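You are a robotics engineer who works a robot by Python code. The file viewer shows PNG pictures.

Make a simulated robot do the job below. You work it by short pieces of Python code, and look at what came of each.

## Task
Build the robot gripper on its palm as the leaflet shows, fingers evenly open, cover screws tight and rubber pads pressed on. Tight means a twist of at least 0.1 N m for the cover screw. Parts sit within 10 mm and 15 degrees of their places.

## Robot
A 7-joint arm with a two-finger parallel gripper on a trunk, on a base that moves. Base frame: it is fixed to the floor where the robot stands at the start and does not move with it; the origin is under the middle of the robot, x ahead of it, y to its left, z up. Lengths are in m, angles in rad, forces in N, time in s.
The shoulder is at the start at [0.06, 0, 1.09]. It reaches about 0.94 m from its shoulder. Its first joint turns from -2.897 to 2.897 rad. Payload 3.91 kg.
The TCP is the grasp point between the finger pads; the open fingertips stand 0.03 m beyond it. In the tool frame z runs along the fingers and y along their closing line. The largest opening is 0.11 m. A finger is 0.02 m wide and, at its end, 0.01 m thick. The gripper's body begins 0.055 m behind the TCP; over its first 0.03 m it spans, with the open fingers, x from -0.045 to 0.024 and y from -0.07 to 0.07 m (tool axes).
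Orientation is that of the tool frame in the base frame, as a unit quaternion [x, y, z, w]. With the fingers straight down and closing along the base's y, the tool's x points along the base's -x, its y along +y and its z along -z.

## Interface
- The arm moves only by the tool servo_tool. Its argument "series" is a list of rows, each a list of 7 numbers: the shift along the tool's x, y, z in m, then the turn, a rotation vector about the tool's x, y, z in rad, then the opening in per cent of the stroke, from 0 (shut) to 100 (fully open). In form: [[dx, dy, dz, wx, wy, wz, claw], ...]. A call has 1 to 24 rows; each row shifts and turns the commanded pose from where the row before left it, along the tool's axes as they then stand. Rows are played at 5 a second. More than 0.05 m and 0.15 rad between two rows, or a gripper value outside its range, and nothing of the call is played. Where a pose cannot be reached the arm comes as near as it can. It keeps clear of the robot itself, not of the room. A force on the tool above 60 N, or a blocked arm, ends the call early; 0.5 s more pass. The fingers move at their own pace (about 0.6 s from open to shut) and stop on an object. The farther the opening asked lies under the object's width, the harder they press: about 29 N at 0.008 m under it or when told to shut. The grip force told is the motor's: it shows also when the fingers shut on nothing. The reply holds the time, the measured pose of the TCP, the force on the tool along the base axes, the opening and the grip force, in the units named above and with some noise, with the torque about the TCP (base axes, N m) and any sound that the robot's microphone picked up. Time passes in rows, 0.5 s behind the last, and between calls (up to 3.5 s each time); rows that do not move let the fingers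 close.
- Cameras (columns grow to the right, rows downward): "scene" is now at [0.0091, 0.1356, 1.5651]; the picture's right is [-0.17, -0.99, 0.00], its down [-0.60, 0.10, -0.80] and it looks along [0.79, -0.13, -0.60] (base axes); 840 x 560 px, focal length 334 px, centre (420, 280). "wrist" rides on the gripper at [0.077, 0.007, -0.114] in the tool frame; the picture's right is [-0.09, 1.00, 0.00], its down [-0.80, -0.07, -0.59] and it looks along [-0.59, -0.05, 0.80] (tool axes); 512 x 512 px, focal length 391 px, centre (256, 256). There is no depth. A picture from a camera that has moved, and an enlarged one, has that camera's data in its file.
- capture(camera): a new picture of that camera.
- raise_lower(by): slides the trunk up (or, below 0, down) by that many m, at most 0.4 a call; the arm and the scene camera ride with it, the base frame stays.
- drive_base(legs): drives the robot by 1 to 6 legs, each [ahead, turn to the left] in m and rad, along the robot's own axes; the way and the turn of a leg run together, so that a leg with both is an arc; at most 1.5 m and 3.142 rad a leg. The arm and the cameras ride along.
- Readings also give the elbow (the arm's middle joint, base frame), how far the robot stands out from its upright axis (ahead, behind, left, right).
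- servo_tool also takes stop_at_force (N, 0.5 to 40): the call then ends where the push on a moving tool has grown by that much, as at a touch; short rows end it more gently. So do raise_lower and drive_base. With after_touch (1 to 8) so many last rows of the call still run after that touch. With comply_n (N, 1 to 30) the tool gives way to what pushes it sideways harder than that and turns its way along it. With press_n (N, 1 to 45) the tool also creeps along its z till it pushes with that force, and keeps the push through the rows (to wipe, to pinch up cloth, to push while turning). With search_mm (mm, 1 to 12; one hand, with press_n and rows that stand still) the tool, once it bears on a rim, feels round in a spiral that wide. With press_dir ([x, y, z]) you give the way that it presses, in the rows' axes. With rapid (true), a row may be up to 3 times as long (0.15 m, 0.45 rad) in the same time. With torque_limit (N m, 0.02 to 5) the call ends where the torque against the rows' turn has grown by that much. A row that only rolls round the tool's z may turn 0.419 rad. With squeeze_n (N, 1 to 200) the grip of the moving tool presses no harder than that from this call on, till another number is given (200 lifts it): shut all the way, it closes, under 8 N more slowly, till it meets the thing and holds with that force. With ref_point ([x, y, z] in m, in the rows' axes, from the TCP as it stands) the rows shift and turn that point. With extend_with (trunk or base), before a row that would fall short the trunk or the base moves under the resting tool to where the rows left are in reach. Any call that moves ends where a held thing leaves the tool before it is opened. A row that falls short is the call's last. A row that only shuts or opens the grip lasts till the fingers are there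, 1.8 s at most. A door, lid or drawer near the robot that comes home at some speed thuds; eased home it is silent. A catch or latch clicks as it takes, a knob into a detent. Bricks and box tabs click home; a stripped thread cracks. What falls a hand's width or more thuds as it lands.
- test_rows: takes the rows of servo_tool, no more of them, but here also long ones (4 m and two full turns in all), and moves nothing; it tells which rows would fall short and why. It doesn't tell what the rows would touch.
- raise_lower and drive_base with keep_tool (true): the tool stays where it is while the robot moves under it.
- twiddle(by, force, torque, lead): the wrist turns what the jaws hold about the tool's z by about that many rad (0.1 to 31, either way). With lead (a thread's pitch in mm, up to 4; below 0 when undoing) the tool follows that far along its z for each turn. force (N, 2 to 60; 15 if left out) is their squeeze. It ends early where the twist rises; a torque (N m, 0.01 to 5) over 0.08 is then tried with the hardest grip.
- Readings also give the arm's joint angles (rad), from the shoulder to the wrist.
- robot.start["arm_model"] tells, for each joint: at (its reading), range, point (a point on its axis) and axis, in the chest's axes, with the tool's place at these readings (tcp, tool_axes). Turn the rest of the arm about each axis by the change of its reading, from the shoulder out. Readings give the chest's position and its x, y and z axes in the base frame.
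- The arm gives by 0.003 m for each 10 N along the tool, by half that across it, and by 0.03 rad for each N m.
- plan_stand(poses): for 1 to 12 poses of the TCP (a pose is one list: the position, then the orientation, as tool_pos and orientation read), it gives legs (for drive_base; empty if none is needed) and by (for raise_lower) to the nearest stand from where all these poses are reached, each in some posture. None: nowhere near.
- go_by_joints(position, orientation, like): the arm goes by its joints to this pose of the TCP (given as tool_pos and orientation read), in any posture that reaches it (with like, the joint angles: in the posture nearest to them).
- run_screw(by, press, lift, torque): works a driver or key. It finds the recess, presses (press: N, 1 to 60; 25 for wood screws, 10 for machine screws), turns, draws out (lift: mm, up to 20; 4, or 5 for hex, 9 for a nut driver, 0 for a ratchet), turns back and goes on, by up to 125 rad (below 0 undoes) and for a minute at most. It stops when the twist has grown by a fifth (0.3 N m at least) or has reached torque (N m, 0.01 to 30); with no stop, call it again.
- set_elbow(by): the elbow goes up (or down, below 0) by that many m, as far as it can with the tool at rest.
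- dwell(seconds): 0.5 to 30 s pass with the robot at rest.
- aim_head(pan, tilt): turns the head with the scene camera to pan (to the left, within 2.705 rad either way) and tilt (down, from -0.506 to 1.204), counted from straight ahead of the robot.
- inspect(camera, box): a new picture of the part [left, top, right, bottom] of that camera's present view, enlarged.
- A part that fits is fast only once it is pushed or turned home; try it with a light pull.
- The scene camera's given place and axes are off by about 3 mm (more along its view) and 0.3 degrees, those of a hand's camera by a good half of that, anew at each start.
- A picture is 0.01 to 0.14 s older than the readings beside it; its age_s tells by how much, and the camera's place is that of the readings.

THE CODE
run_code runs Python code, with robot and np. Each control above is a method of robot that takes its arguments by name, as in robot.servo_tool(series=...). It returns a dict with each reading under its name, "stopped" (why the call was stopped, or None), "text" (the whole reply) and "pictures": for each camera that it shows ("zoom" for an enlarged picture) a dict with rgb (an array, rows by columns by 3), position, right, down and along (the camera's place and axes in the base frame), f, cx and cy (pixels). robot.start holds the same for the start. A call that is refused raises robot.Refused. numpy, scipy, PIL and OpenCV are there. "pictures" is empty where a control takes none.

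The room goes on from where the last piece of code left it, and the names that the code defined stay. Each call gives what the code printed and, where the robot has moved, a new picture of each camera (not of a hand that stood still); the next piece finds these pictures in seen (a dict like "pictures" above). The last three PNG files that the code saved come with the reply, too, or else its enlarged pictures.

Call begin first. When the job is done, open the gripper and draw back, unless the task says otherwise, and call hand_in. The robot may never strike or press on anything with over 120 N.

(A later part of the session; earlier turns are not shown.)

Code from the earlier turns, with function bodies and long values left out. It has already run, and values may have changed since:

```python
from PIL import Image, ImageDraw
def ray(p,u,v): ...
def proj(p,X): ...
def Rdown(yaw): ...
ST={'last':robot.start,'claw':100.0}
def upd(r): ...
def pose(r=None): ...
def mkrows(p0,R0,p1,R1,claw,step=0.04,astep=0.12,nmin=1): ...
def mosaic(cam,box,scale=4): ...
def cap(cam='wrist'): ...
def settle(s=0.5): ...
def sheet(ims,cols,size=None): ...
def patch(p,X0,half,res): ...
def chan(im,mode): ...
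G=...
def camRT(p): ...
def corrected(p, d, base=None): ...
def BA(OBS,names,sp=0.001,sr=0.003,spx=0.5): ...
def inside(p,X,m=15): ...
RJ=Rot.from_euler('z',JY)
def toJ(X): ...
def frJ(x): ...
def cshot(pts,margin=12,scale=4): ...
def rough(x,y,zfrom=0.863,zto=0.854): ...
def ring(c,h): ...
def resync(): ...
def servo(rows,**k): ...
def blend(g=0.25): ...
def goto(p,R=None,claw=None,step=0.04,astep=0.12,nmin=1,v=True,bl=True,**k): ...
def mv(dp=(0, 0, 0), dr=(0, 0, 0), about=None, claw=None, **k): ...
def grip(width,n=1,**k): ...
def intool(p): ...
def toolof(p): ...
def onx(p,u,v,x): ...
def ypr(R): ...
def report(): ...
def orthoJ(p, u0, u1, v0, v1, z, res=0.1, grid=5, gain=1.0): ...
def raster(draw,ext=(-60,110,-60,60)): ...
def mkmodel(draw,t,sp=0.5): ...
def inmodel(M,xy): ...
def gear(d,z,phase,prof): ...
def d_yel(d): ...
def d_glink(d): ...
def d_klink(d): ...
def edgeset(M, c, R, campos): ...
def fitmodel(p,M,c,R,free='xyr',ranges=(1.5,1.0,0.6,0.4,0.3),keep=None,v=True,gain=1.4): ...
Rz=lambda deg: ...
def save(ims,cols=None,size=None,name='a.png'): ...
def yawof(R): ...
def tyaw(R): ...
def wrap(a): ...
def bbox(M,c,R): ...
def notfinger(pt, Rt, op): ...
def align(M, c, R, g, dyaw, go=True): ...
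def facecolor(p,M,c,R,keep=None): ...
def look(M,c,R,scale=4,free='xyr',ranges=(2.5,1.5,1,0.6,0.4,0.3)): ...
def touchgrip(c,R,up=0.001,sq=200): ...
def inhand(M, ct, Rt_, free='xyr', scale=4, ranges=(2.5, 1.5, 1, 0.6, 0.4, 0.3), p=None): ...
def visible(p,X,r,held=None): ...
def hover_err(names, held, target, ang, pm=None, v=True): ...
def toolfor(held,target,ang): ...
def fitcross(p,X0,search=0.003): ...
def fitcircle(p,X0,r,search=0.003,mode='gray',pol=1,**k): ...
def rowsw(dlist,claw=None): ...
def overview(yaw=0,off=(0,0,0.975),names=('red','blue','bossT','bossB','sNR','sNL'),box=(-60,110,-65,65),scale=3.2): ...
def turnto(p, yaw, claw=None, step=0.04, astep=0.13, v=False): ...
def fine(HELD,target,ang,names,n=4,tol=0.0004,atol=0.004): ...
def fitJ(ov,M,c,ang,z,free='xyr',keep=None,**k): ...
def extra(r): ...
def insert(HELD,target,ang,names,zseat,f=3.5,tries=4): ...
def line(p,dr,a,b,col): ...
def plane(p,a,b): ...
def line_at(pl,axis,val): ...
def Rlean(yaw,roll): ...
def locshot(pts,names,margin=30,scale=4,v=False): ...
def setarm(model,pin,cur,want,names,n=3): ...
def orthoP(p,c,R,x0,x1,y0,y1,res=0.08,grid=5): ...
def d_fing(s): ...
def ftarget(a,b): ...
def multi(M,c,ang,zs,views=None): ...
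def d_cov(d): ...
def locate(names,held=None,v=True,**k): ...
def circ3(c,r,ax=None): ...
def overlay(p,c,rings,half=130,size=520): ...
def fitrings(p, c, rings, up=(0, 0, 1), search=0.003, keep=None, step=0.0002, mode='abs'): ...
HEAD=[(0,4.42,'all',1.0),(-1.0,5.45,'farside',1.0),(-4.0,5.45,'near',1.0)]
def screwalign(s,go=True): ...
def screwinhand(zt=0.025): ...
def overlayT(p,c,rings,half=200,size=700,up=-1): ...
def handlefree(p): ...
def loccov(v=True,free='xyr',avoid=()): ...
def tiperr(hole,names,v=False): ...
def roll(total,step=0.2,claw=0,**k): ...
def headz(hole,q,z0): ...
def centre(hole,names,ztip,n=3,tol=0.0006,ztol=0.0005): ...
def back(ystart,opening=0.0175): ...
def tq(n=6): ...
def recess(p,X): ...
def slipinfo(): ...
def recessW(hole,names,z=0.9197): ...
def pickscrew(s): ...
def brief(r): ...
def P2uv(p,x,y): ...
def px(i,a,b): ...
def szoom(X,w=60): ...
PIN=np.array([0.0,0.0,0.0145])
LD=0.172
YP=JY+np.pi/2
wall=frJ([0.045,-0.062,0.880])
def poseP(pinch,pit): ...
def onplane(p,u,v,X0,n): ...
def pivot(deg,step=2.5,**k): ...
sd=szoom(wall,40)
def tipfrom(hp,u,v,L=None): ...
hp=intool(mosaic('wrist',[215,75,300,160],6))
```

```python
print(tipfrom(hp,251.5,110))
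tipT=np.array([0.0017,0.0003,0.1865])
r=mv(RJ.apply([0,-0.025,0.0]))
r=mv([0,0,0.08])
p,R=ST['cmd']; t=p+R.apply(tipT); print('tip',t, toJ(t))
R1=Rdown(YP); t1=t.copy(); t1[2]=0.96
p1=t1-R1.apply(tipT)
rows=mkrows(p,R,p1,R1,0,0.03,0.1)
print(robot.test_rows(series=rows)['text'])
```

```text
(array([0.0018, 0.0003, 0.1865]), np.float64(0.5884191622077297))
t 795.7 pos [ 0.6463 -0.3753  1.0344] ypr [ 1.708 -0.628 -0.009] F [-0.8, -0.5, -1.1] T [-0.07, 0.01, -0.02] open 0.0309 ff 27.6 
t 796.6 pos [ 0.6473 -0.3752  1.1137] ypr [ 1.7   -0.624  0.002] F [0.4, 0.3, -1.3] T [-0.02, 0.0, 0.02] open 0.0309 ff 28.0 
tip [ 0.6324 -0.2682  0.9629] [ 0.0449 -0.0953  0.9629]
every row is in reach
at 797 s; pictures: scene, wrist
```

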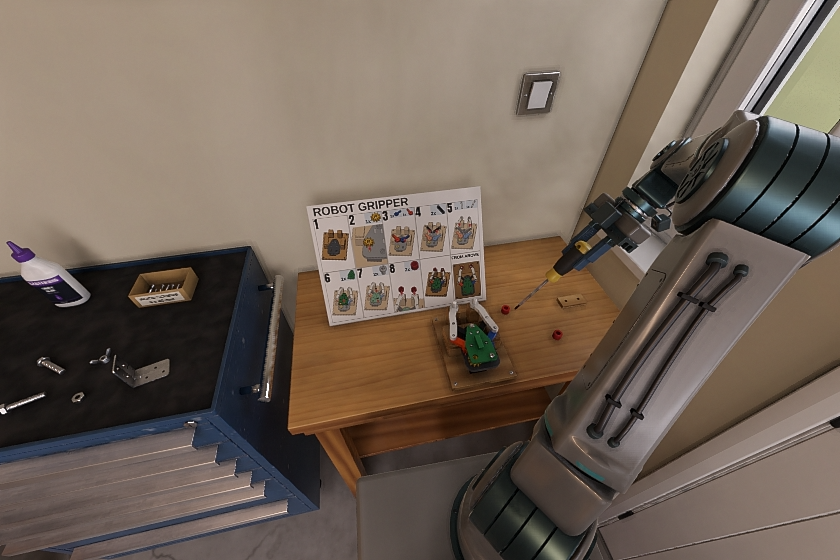

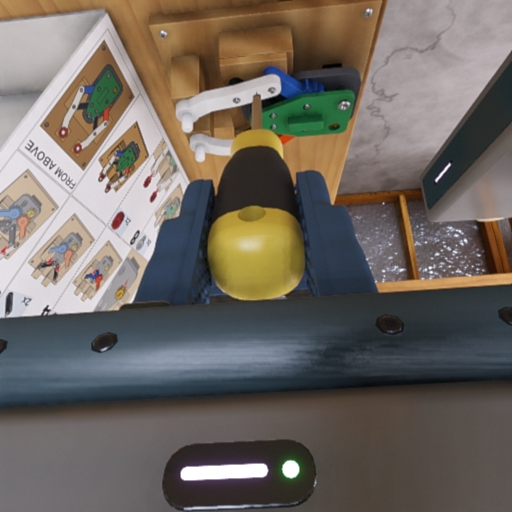

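```python
r=goto(p1,R1,step=0.03,astep=0.1)
settle(0.5)
p,R=pose(); t=p+R.apply(tipT)
sd=szoom((t+p)/2,75)
im=Image.fromarray(sd['rgb']); d=ImageDraw.Draw(im)
for X in (t,p):
    u,v=proj(sd,X); d.ellipse([u-3,v-3,u+3,v+3],outline='cyan')
im.save('a.png'); print(r['text'])
```

```text
t 798.4 pos [ 0.6326 -0.2662  1.1474] ypr [ 1.7    0.002 -0.007] F [-0.3, -1.5, -1.6] T [-0.01, 0.0, 0.0] open 0.0309 ff 28.0 
time: 798.4
tool_pos: [0.6326, -0.2662, 1.1474]
orientation: [0.751, -0.66, 0.003, -0.002]
wrist_force: [-0.3, -1.5, -1.6]
wrist_torque: [-0.01, 0.0, 0.0]
opening: 0.0309
finger_force: 28.0
joint angles: [0.688, 0.105, 0.337, 1.899, -0.037, 1.138, -1.948]
elbow: [0.308, -0.1852, 1.4629]
joints allow a turn about the tool's z of: [4.887, -1.047]
trunk travel left (down, up): [-0.533, 0.077]
robot x, y, heading: [0.1787, -0.1552, 0.087]
stands out: [0.499, 0.251, 0.258, 0.258]
chest position: [0.1799, -0.1581, 1.0875]
chest axes: [[0.996, 0.0895, 0.0002], [-0.0895, 0.996, 0.0002], [-0.0002, -0.0002, 1.0]]
head pan, tilt: [-0.168, 0.799]
at 799 s; pictures: scene, wrist, a.png
```

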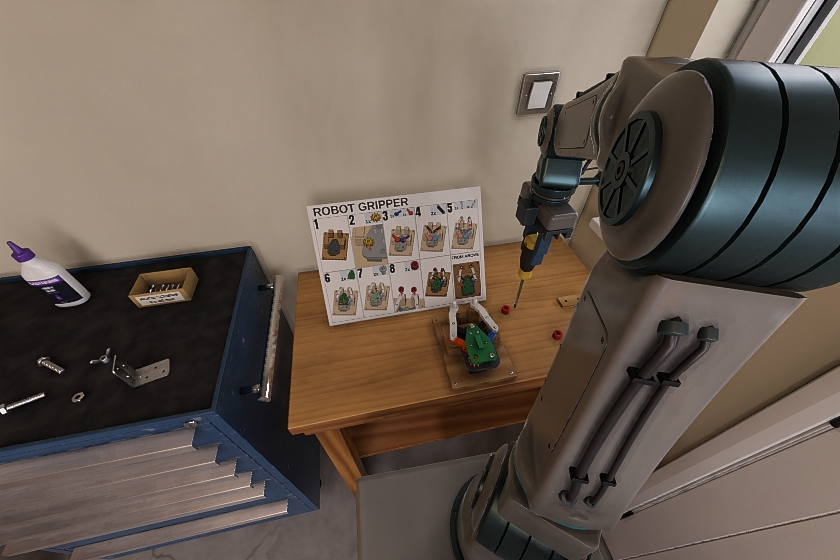

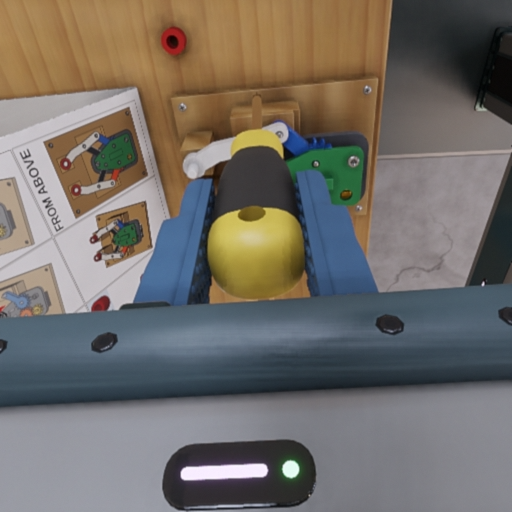

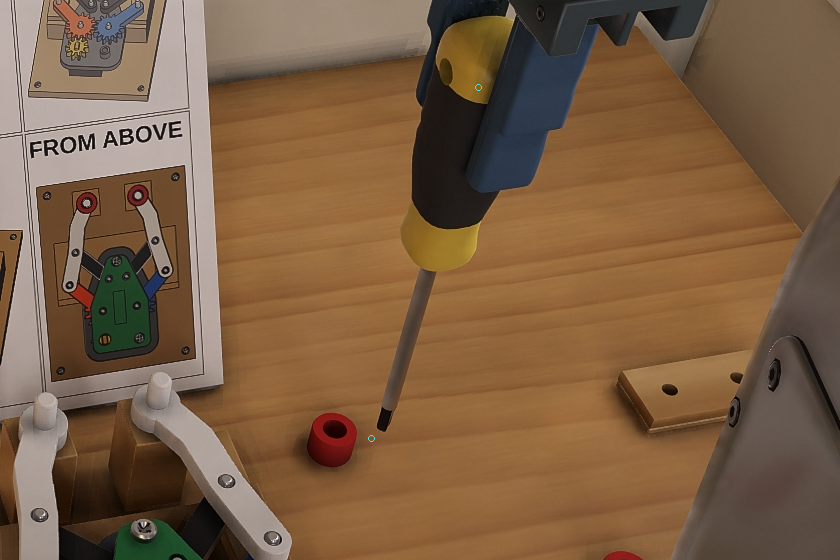

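```python
r=mv(RJ.apply([0,-0.012,0]))
p,R=ST['cmd']
r=goto([p[0],p[1],0.850+0.1865+0.012],Rdown(YP))
settle(0.5)
r=servo([[0,0,0.002,0,0,0,0]]*10,stop_at_force=2.0); brief(r)
r=upd(robot.dwell(seconds=0.6)); brief(r)
p,R=pose(); print('L',p[2]-0.850)
sd=szoom(p+R.apply(tipT),45)
r=mv([0,0,0.004])
r=upd(robot.dwell(seconds=0.6)); brief(r)
save([sd['rgb']])
```

```text
t 799.5 pos [ 0.6347 -0.2784  1.1466] ypr [ 1.7   -0.001 -0.007] F [-0.4, 0.7, -1.0] T [-0.01, 0.01, 0.02] open 0.0309 ff 27.6 
t 800.6 pos [ 0.635  -0.2784  1.0499] ypr [ 1.7   -0.001 -0.007] F [0.6, 0.9, -0.5] T [0.01, 0.02, -0.02] open 0.0309 ff 27.4 
   >> ['stopped in row 8: the force on the tool chang']
t 803.2 pos [ 0.6352 -0.2784  1.0368] ypr [ 1.7    0.    -0.006] F [-1.0, -0.4, 1.0] T [0.01, 0.05, -0.01] open 0.0309 ff 28.2 STOP
t 803.8 pos [ 0.6352 -0.2784  1.0368] ypr [ 1.7    0.    -0.006] F [0.3, -0.3, 0.3] T [0.01, 0.01, 0.06] open 0.0309 ff 27.4 
L 0.18679999999999997
t 804.2 pos [ 0.6345 -0.28    1.0412] ypr [ 1.7   -0.001 -0.007] F [0.1, 0.8, -0.3] T [-0.01, 0.0, 0.01] open 0.0309 ff 27.9 
t 804.8 pos [ 0.6346 -0.2801  1.0409] ypr [ 1.7   -0.001 -0.007] F [-0.9, 0.8, -0.5] T [0.0, 0.03, 0.0] open 0.0309 ff 28.4
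at 805 s; pictures: scene, wrist, a.png
```

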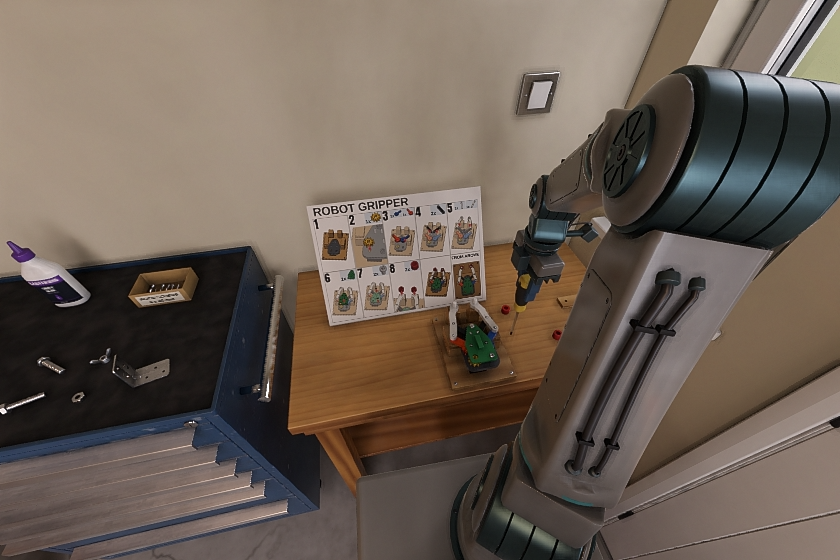

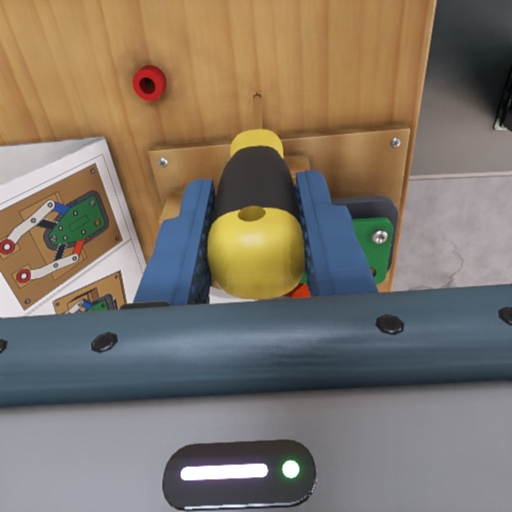

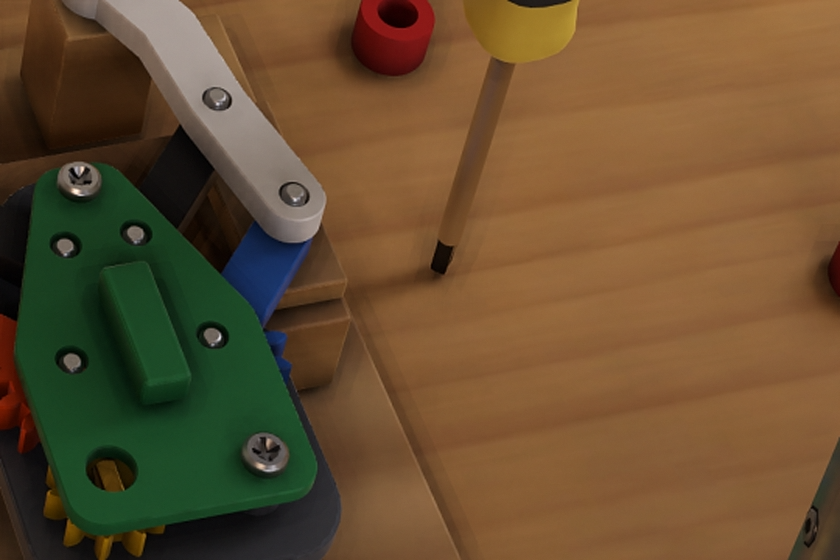

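```python
tipT=np.array([0.0018,0.0003,0.187])
def tipto(t,yaw=None,**k):
    R=Rdown(ST['yaw'] if yaw is None else yaw); return goto(np.array(t)-R.apply(tipT),R,**k)
p,R=ST['cmd']; t=p+R.apply(tipT)
tipto([t[0],t[1],0.965])
hB=G['holeB'].copy(); hB[2]=0.9197; hT=G['holeT'].copy(); hT[2]=0.9197
tipto(hB+[0,0,0.045])
tipto(hB+[0,0,0.007],step=0.02)
settle(0.6)
def tiplook(h):
    m=cshot([h,h+[0,0,0.008]],margin=25,scale=6)
    p,R=toolof(m); t=p+R.apply(tipT)
    im=Image.fromarray(m['rgb']).resize((m['rgb'].shape[1]*2,m['rgb'].shape[0]*2),Image.BICUBIC); d=ImageDraw.Draw(im)
    for X,c in ((t,'cyan'),(h,'red'),(t*[1,1,0]+[0,0,h[2]],'yellow')):
        u,v=proj(m,X)*2; d.ellipse([u-3,v-3,u+3,v+3],outline=c)
    sd=szoom(h+[0,0,0.005],22)
    print('tip-h',((t-h)*1000).round(2))
    return m,sd,im
m,sd,im=tiplook(hB)
save([np.array(im),sd['rgb']],size=800)
```

```text
t 805.9 pos [ 0.6376 -0.2787  1.154 ] ypr [ 1.708 -0.002  0.004] F [-0.9, 0.0, -1.5] T [-0.01, 0.0, -0.02] open 0.0309 ff 27.9 
t 807.1 pos [ 0.543  -0.1998  1.1514] ypr [ 1.708 -0.     0.003] F [0.2, 0.5, -1.1] T [0.0, 0.03, 0.02] open 0.0309 ff 27.4 
t 808.0 pos [ 0.5437 -0.2007  1.1142] ypr [ 1.708 -0.002  0.004] F [0.1, 0.5, -2.2] T [0.01, -0.03, 0.01] open 0.0309 ff 27.8 
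tip-h [-1.97  0.3   6.52]
at 809 s; pictures: scene, wrist, a.png
```

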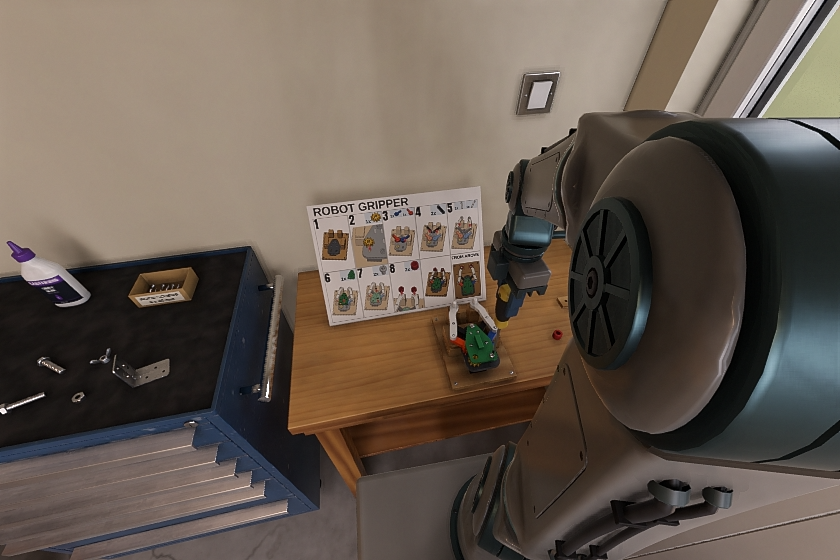

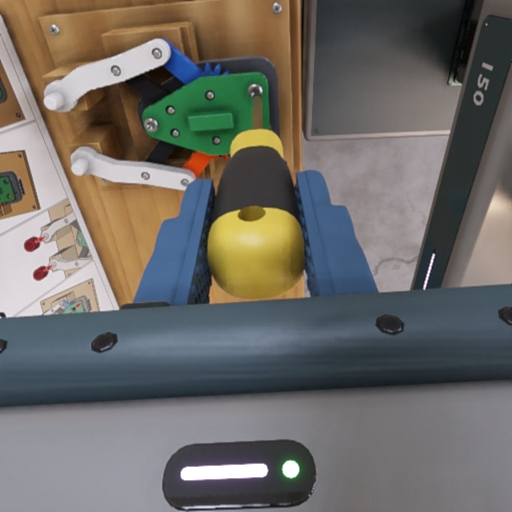

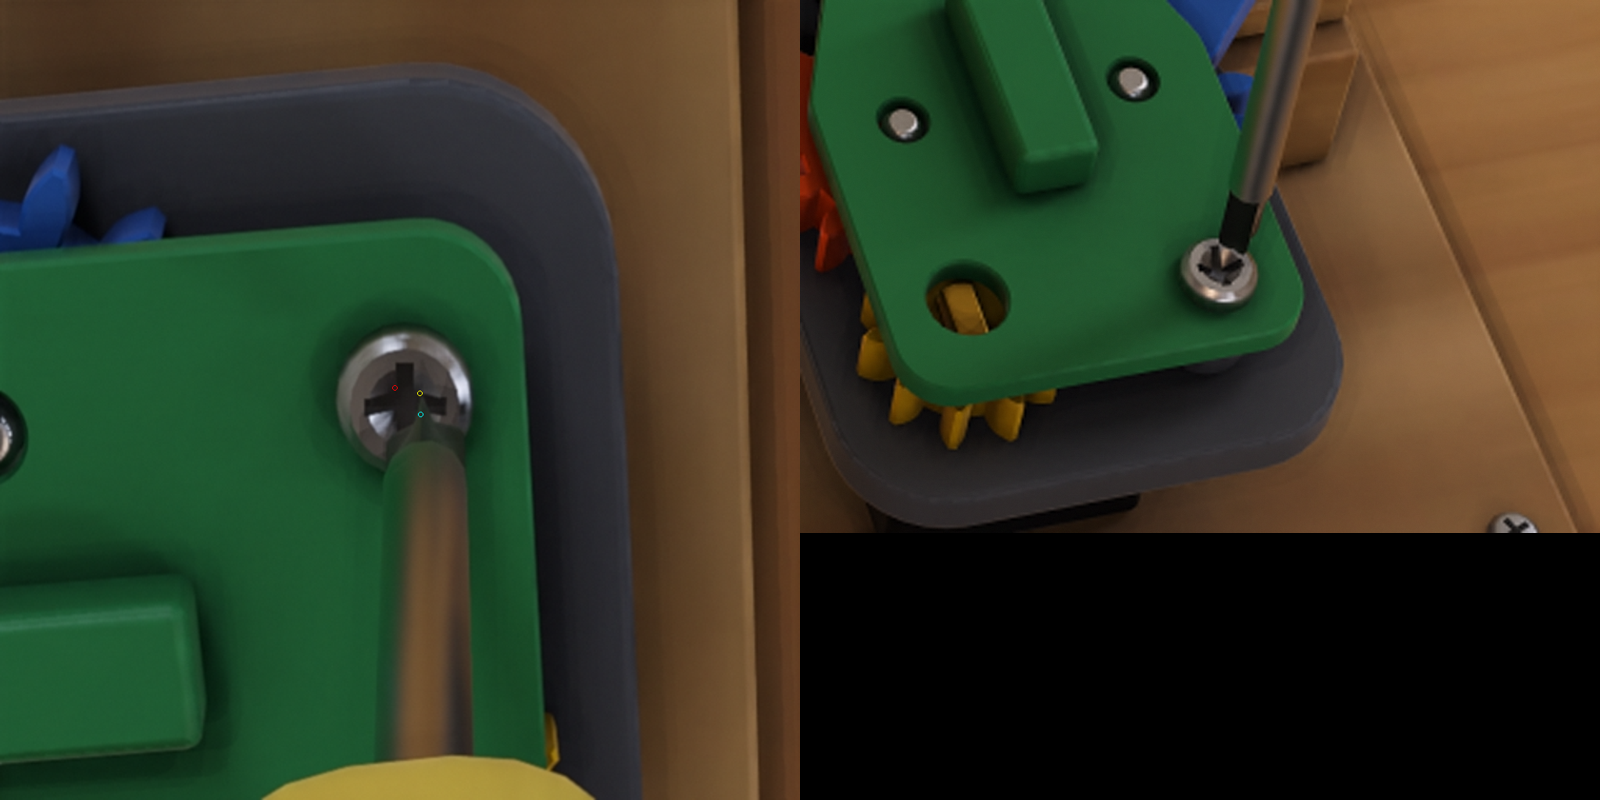

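```python
def tipfix(h,m):
    X,a,b=fitrings(m,h,HEAD,search=0.002)
    p,R=toolof(m); t=p+R.apply(tipT); d=(X-t)*[1,1,0]
    print('head fit',((X-h)*1000).round(2),'move',(d*1000).round(2),'gap',round((t[2]-h[2])*1000,1)); return d,X
d,X=tipfix(hB,m)
mv(d+[0,0,-0.0015]); settle(0.6)
m,sd,im=tiplook(hB); d,X=tipfix(hB,m)
dr_=ImageDraw.Draw(im); u,v=proj(m,X)*2; dr_.ellipse([u-3,v-3,u+3,v+3],outline='white')
print('recess',recess(m,X))
save([np.array(im),sd['rgb']],size=800)
```

```text
head fit [-0.98  1.38  0.  ] move [ 0.99  1.08 -0.  ] gap 6.5
t 809.0 pos [ 0.5434 -0.2001  1.1113] ypr [ 1.708 -0.002  0.004] F [-0.1, 0.7, -1.4] T [-0.01, 0.03, -0.02] open 0.0309 ff 27.9 
tip-h [ 0.17 -0.77  5.63]
head fit [ 1.1  -0.66  0.  ] move [ 0.93  0.11 -0.  ] gap 5.6
recess 4
at 810 s; pictures: scene, wrist, a.png
```

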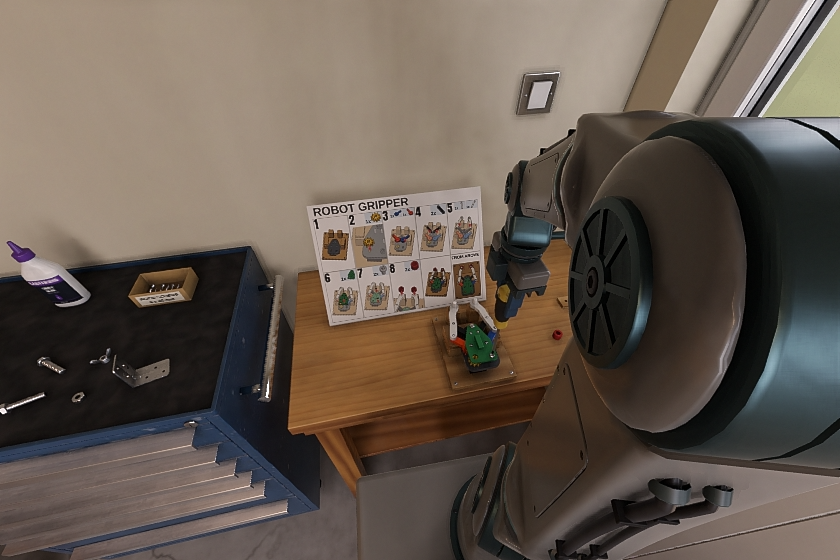

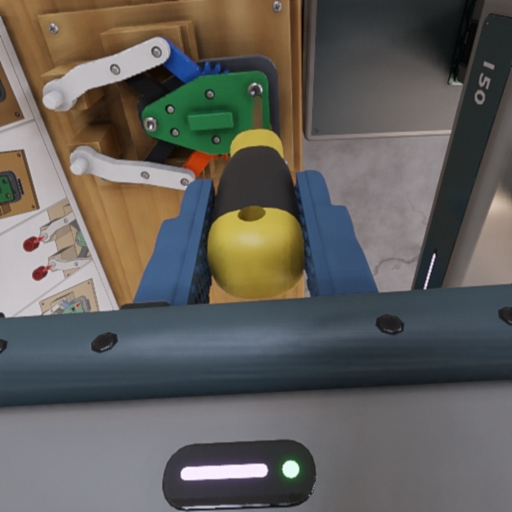

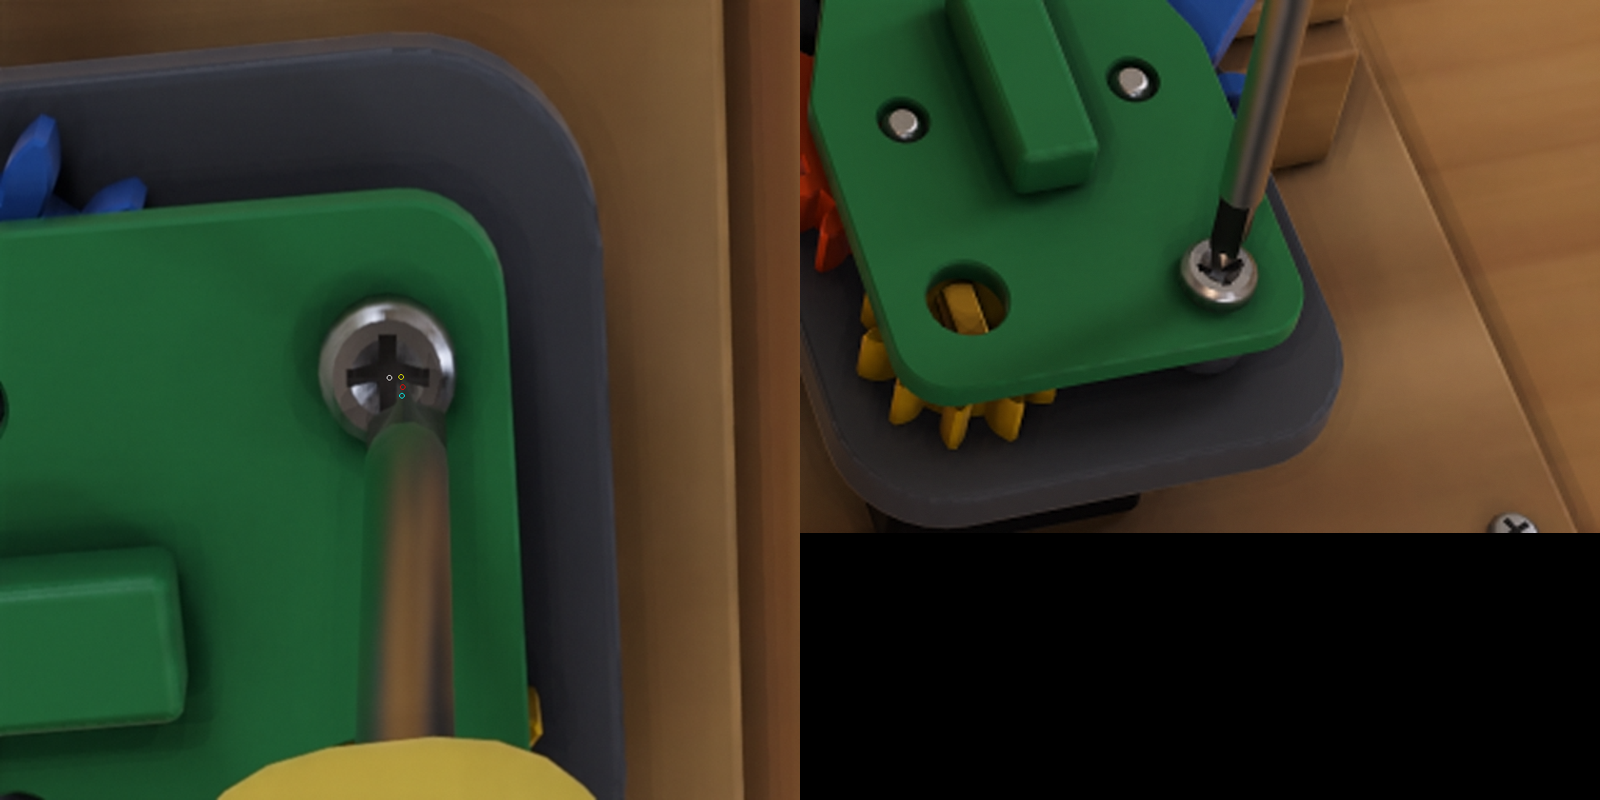

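```python
mv([0.0013,0.0002,0]); settle(0.6)
m,sd,im=tiplook(hB); d,X=tipfix(hB,m)
dr_=ImageDraw.Draw(im); u,v=proj(m,X)*2; dr_.ellipse([u-3,v-3,u+3,v+3],outline='white')
print('recess',recess(m,X))
sB0=sd
save([np.array(im),sd['rgb']],size=800)
```

```text
t 810.1 pos [ 0.5451 -0.1992  1.113 ] ypr [ 1.708 -0.002  0.004] F [-0.3, -0.2, -0.2] T [-0.01, 0.0, 0.0] open 0.0309 ff 28.4 
tip-h [-0.05  1.99  4.69]
head fit [-0.1  0.9  0. ] move [-0.05 -1.09 -0.  ] gap 4.7
recess 4
at 811 s; pictures: scene, wrist, a.png
```

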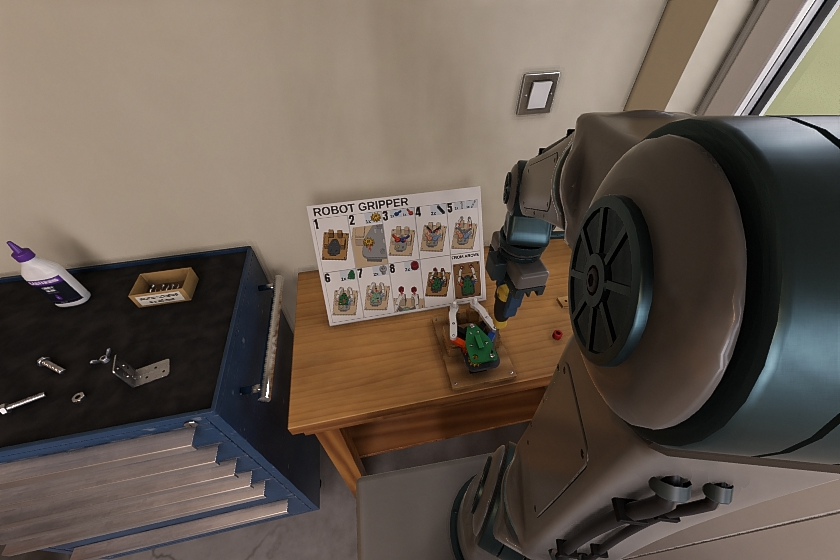

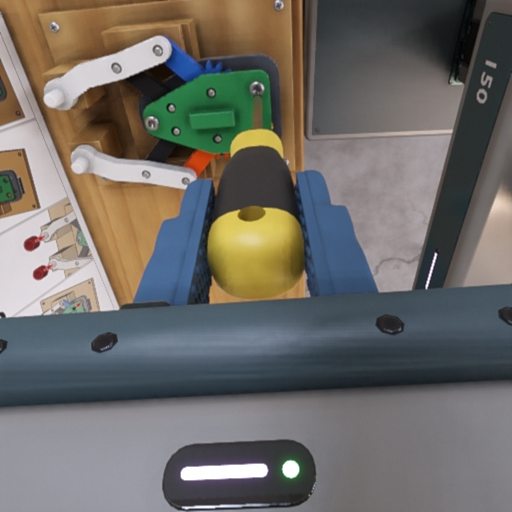

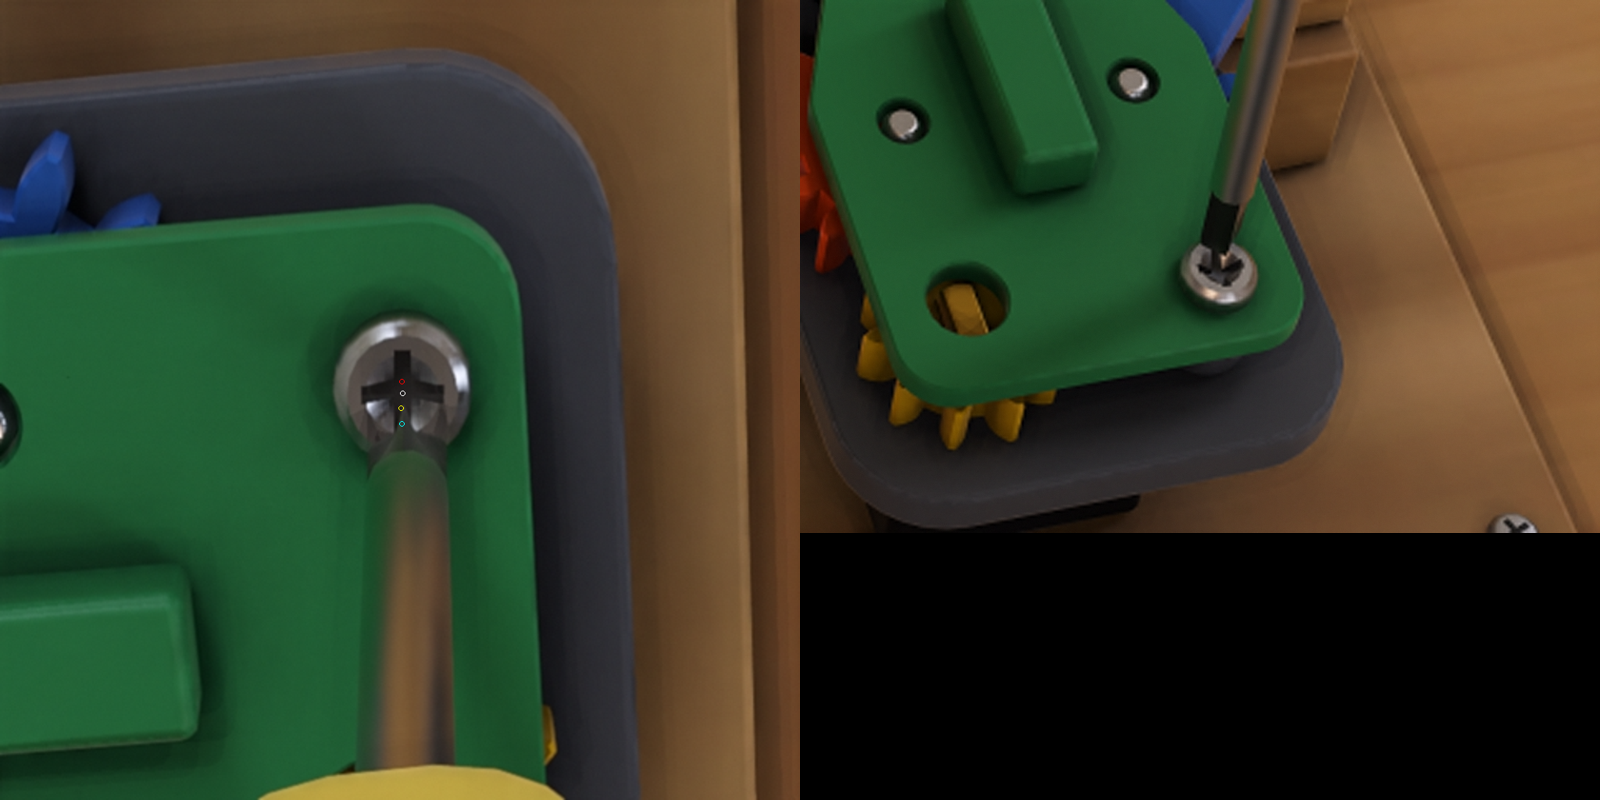

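```python
p,R=ST['cmd']
mv([0,-0.0009,0],dr=[0,0,np.radians(-3.5)],about=R.apply(tipT)); settle(0.6)
m,sd,im=tiplook(hB); d,X=tipfix(hB,m)
if np.linalg.norm(d)<0.0012:
    r=servo([[0,0,0.001,0,0,0,0]]*12,stop_at_force=4.0); brief(r)
    r=upd(robot.dwell(seconds=0.6)); brief(r)
    p,R=pose(); print('tip z',(p+R.apply(tipT))[2])
    m,sd,im=tiplook(hB)
save([np.array(im),sd['rgb']],size=800)
```

```text
t 811.3 pos [ 0.5446 -0.2001  1.1129] ypr [ 1.646 -0.002  0.004] F [0.6, -0.1, -0.7] T [0.01, 0.03, 0.01] open 0.0309 ff 28.3 
tip-h [-0.28  0.47  6.6 ]
head fit [-0.74  0.66  0.  ] move [-0.46  0.19 -0.  ] gap 6.6
   >> ['stopped in row 12: the force on the tool chan']
t 814.8 pos [ 0.5458 -0.2005  1.1032] ypr [ 1.646 -0.     0.006] F [-0.2, -0.4, 0.9] T [-0.09, -0.01, 0.01] open 0.0309 ff 27.6 STOP
t 815.4 pos [ 0.5458 -0.2005  1.1032] ypr [ 1.646 -0.     0.006] F [-0.3, 0.3, -0.4] T [-0.03, 0.03, 0.01] open 0.0309 ff 27.8 
tip z 0.9162043073051134
tip-h [ 0.88  0.2  -4.09]
at 815 s; pictures: scene, wrist, a.png
```

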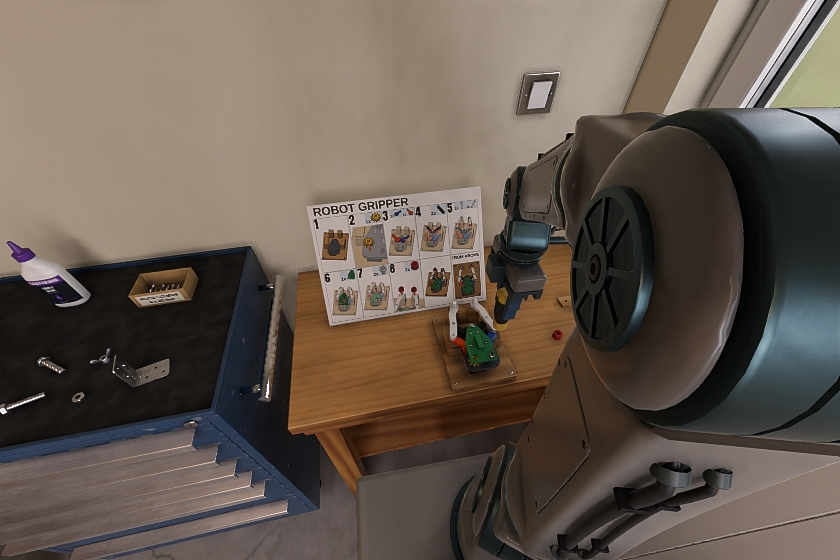

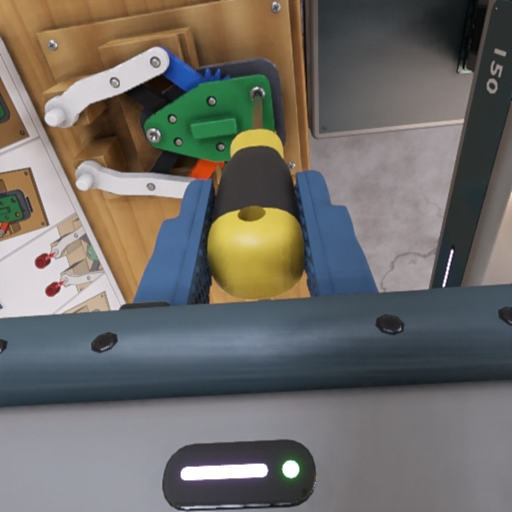

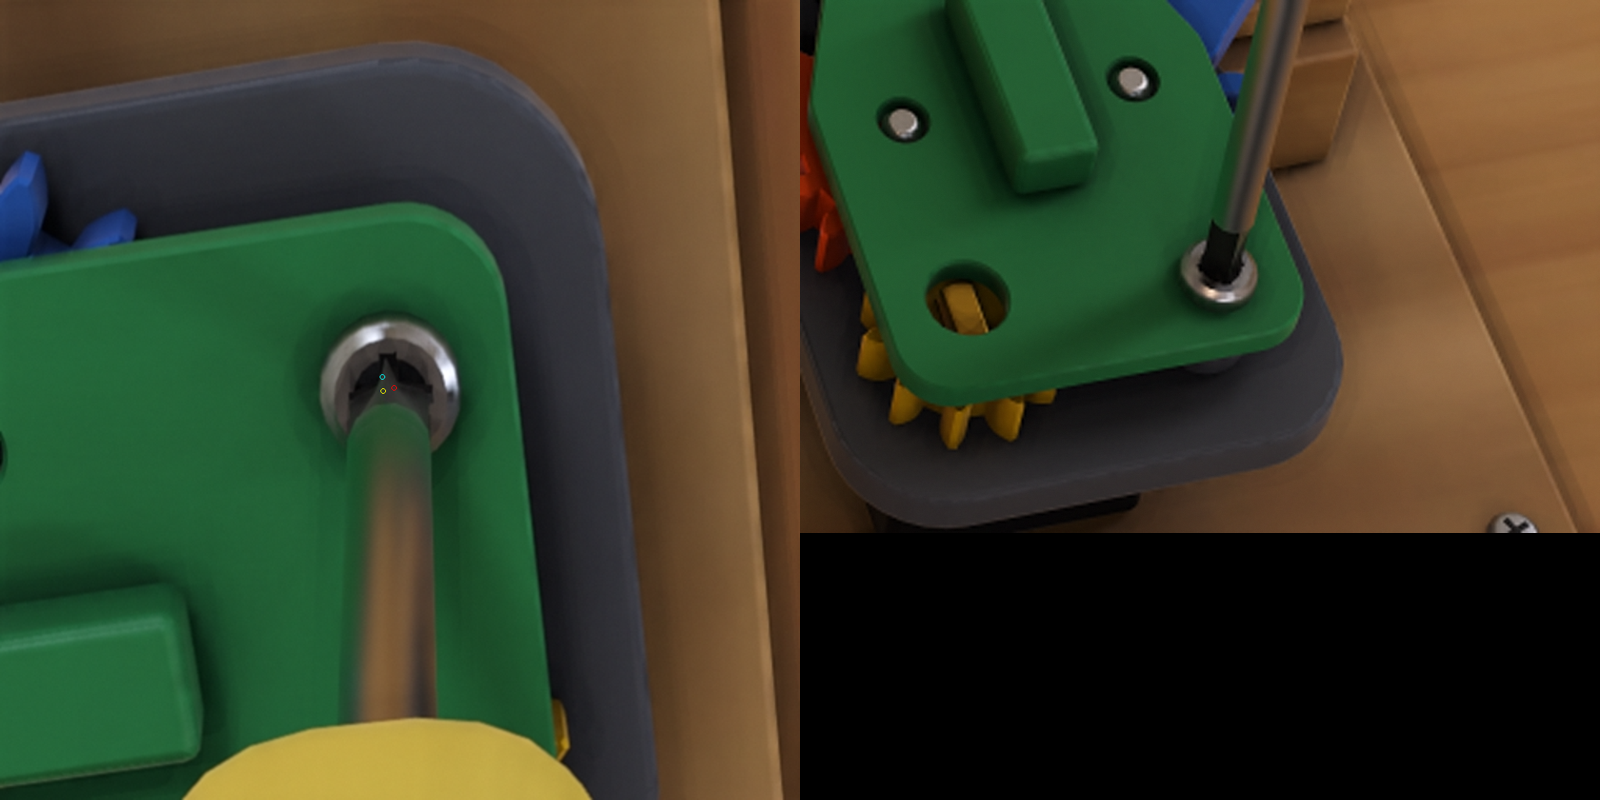

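```python
def meanT(n=5,s=0.5):
    F=[];T=[]
    for i in range(n):
        r=upd(robot.dwell(seconds=s)); extra(r); F.append(r['wrist_force']); T.append(r['wrist_torque'])
    return np.mean(F,0),np.mean(T,0)
F0,T0=meanT(3); print(F0,T0)
r=servo([[0,0,0,0,0,0,0]]*6,press_n=10); brief(r)
F1,T1=meanT(3); print(F1,T1)
y0=ypr(pose()[1])[0]
RP=[float(x) for x in tipT]
for i in range(8):
    r=servo([[0,0,0,0,0,0.015,0]]*3,ref_point=RP,press_n=10)
    F,T=meanT(2); p,R=pose()
    print('turn %.1f deg'%np.degrees(y0-ypr(R)[0]),'z',p[2],'F',F.round(1),'T',T.round(3),'open',r['opening'])
    if T[2]>0.15 or r['stopped']: break
m,sd,im=tiplook(hB)
save([np.array(im),sd['rgb']],size=800)
```

```text
[-0.1667  0.      0.1333] [-0.0167  0.0033 -0.0167]
t 818.5 pos [ 0.5456 -0.2004  1.1032] ypr [ 1.646 -0.     0.003] F [-0.1, 0.1, 10.3] T [0.03, 0.11, -0.03] open 0.0309 ff 27.7 
[-0.7333 -0.0667 10.9333] [-0.0167  0.0767 -0.0133]
turn 2.8 deg z 1.1032 F [ 0.   0.1 10. ] T [0.015 0.105 0.01 ] open 0.0309
turn 5.4 deg z 1.1032 F [-0.1 -0.   7.4] T [0.035 0.07  0.045] open 0.0309
turn 8.1 deg z 1.1032 F [-0.2 -0.   7.6] T [0.02  0.055 0.03 ] open 0.0309
turn 10.5 deg z 1.1032 F [-0.6 -0.  10.5] T [0.035 0.07  0.01 ] open 0.0309
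turn 12.9 deg z 1.1032 F [-0.2 -0.1  7. ] T [0.   0.05 0.04] open 0.0309
turn 15.4 deg z 1.1032 F [ 0.2  0.9 11.2] T [0.06  0.105 0.065] open 0.0309
turn 17.9 deg z 1.1041 F [-0.4  0.1 10.5] T [0.07 0.1  0.05] open 0.0309
turn 20.7 deg z 1.1044 F [-0.8 -0.6 10.6] T [-0.04  0.08  0.07] open 0.0309
tip-h [-0.02 -1.05 -3.12]
at 836 s; pictures: scene, wrist, a.png
```

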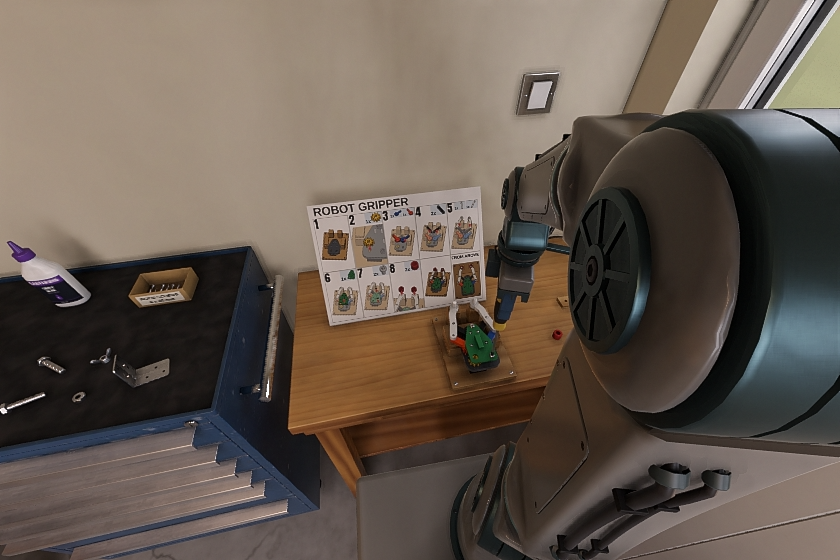

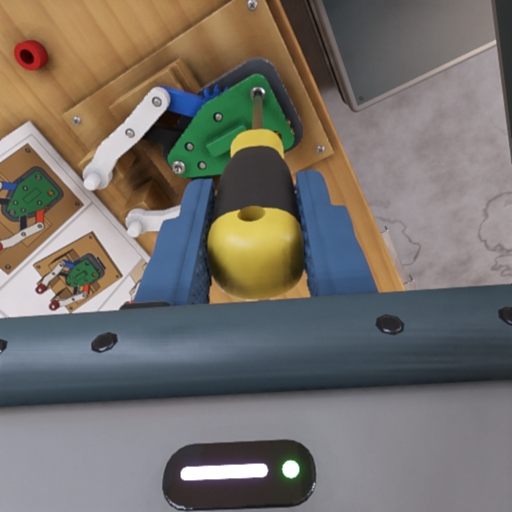

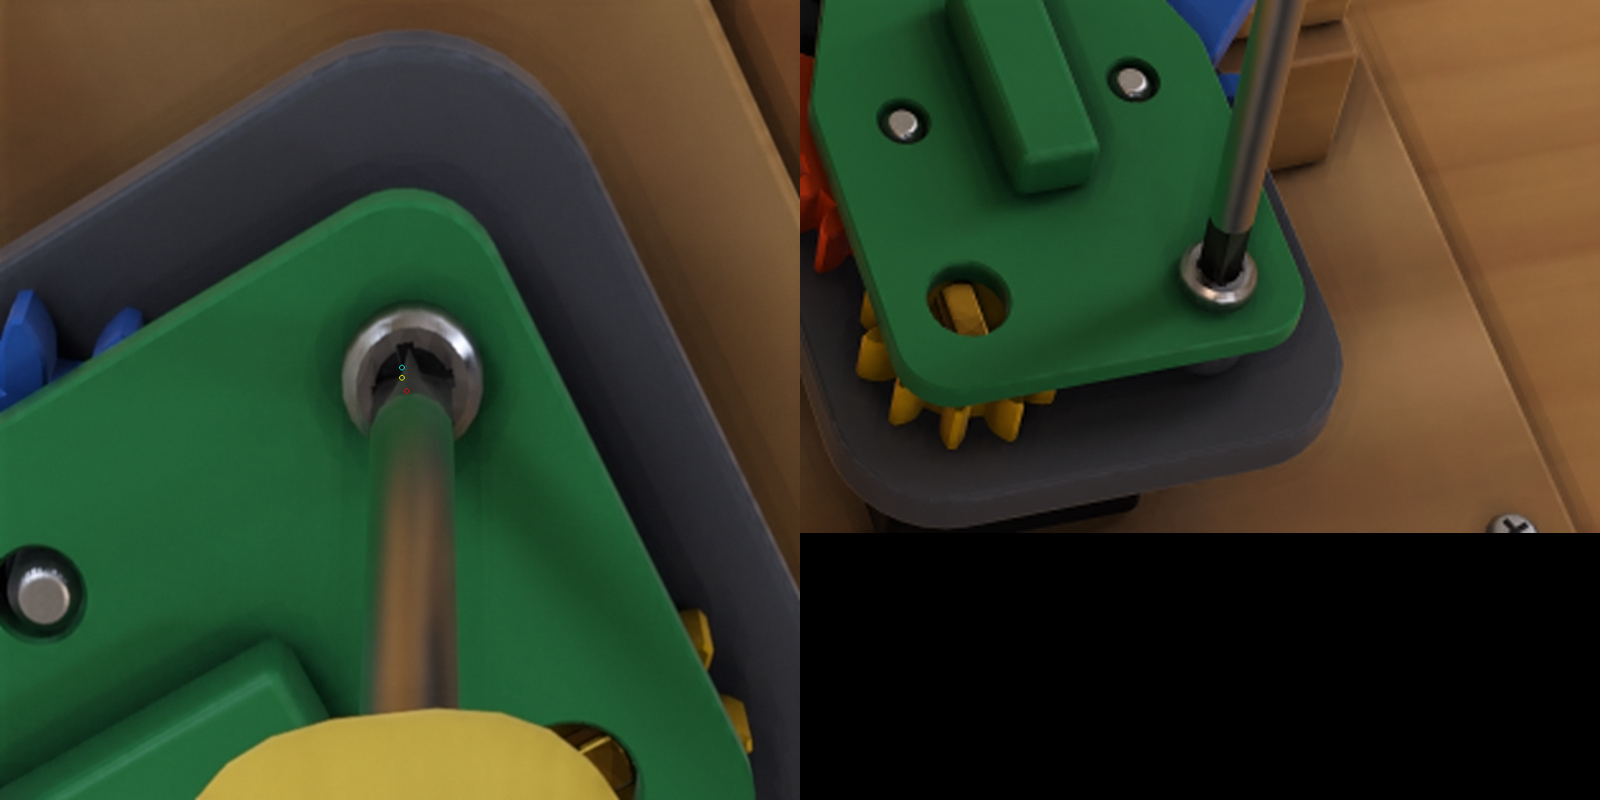

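```python
def tighten(nmax,step=0.02,lim=0.15,press=10):
    for i in range(nmax):
        r=servo([[0,0,0,0,0,step,0]]*3,ref_point=RP,press_n=press)
        F,T=meanT(3); p,R=pose()
        print('turn %.1f deg'%np.degrees(y0-ypr(R)[0]),'z',p[2],'lean',ypr(R)[1:].round(3),'F',F.round(1),'T',T.round(3),'open',r['opening'])
        if T[2]>lim or r['stopped']: break
tighten(8)
m,sd,im=tiplook(hB)
save([np.array(im),sd['rgb']],size=800)
```

```text
turn 24.2 deg z 1.1041 lean [ 0.003 -0.   ] F [-0.2  0.1  7.3] T [0.013 0.07  0.063] open 0.0309
turn 27.6 deg z 1.104 lean [ 0.004 -0.002] F [ 0.3  0.2 11. ] T [0.023 0.077 0.06 ] open 0.0309
turn 31.0 deg z 1.104 lean [ 0.004 -0.002] F [-0.9 -0.3  8. ] T [0.013 0.093 0.09 ] open 0.0309
turn 34.7 deg z 1.1046 lean [0.005 0.007] F [-1.   0.1 10.9] T [0.027 0.197 0.05 ] open 0.0309
turn 37.7 deg z 1.1046 lean [0.007 0.004] F [-0.8  0.5 11.2] T [0.01  0.197 0.087] open 0.0309
turn 41.5 deg z 1.1034 lean [-0.001  0.002] F [-0.5  0.2  7.9] T [-0.013  0.13   0.127] open 0.0309
turn 44.8 deg z 1.1041 lean [0.002 0.001] F [-0.5  0.3  7.9] T [0.003 0.107 0.063] open 0.0309
turn 48.2 deg z 1.1041 lean [0.001 0.003] F [-0.6  0.7  7.9] T [0.01  0.127 0.077] open 0.0309
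tip-h [ 0.8  -0.32 -3.85]
at 856 s; pictures: scene, wrist, a.png
```

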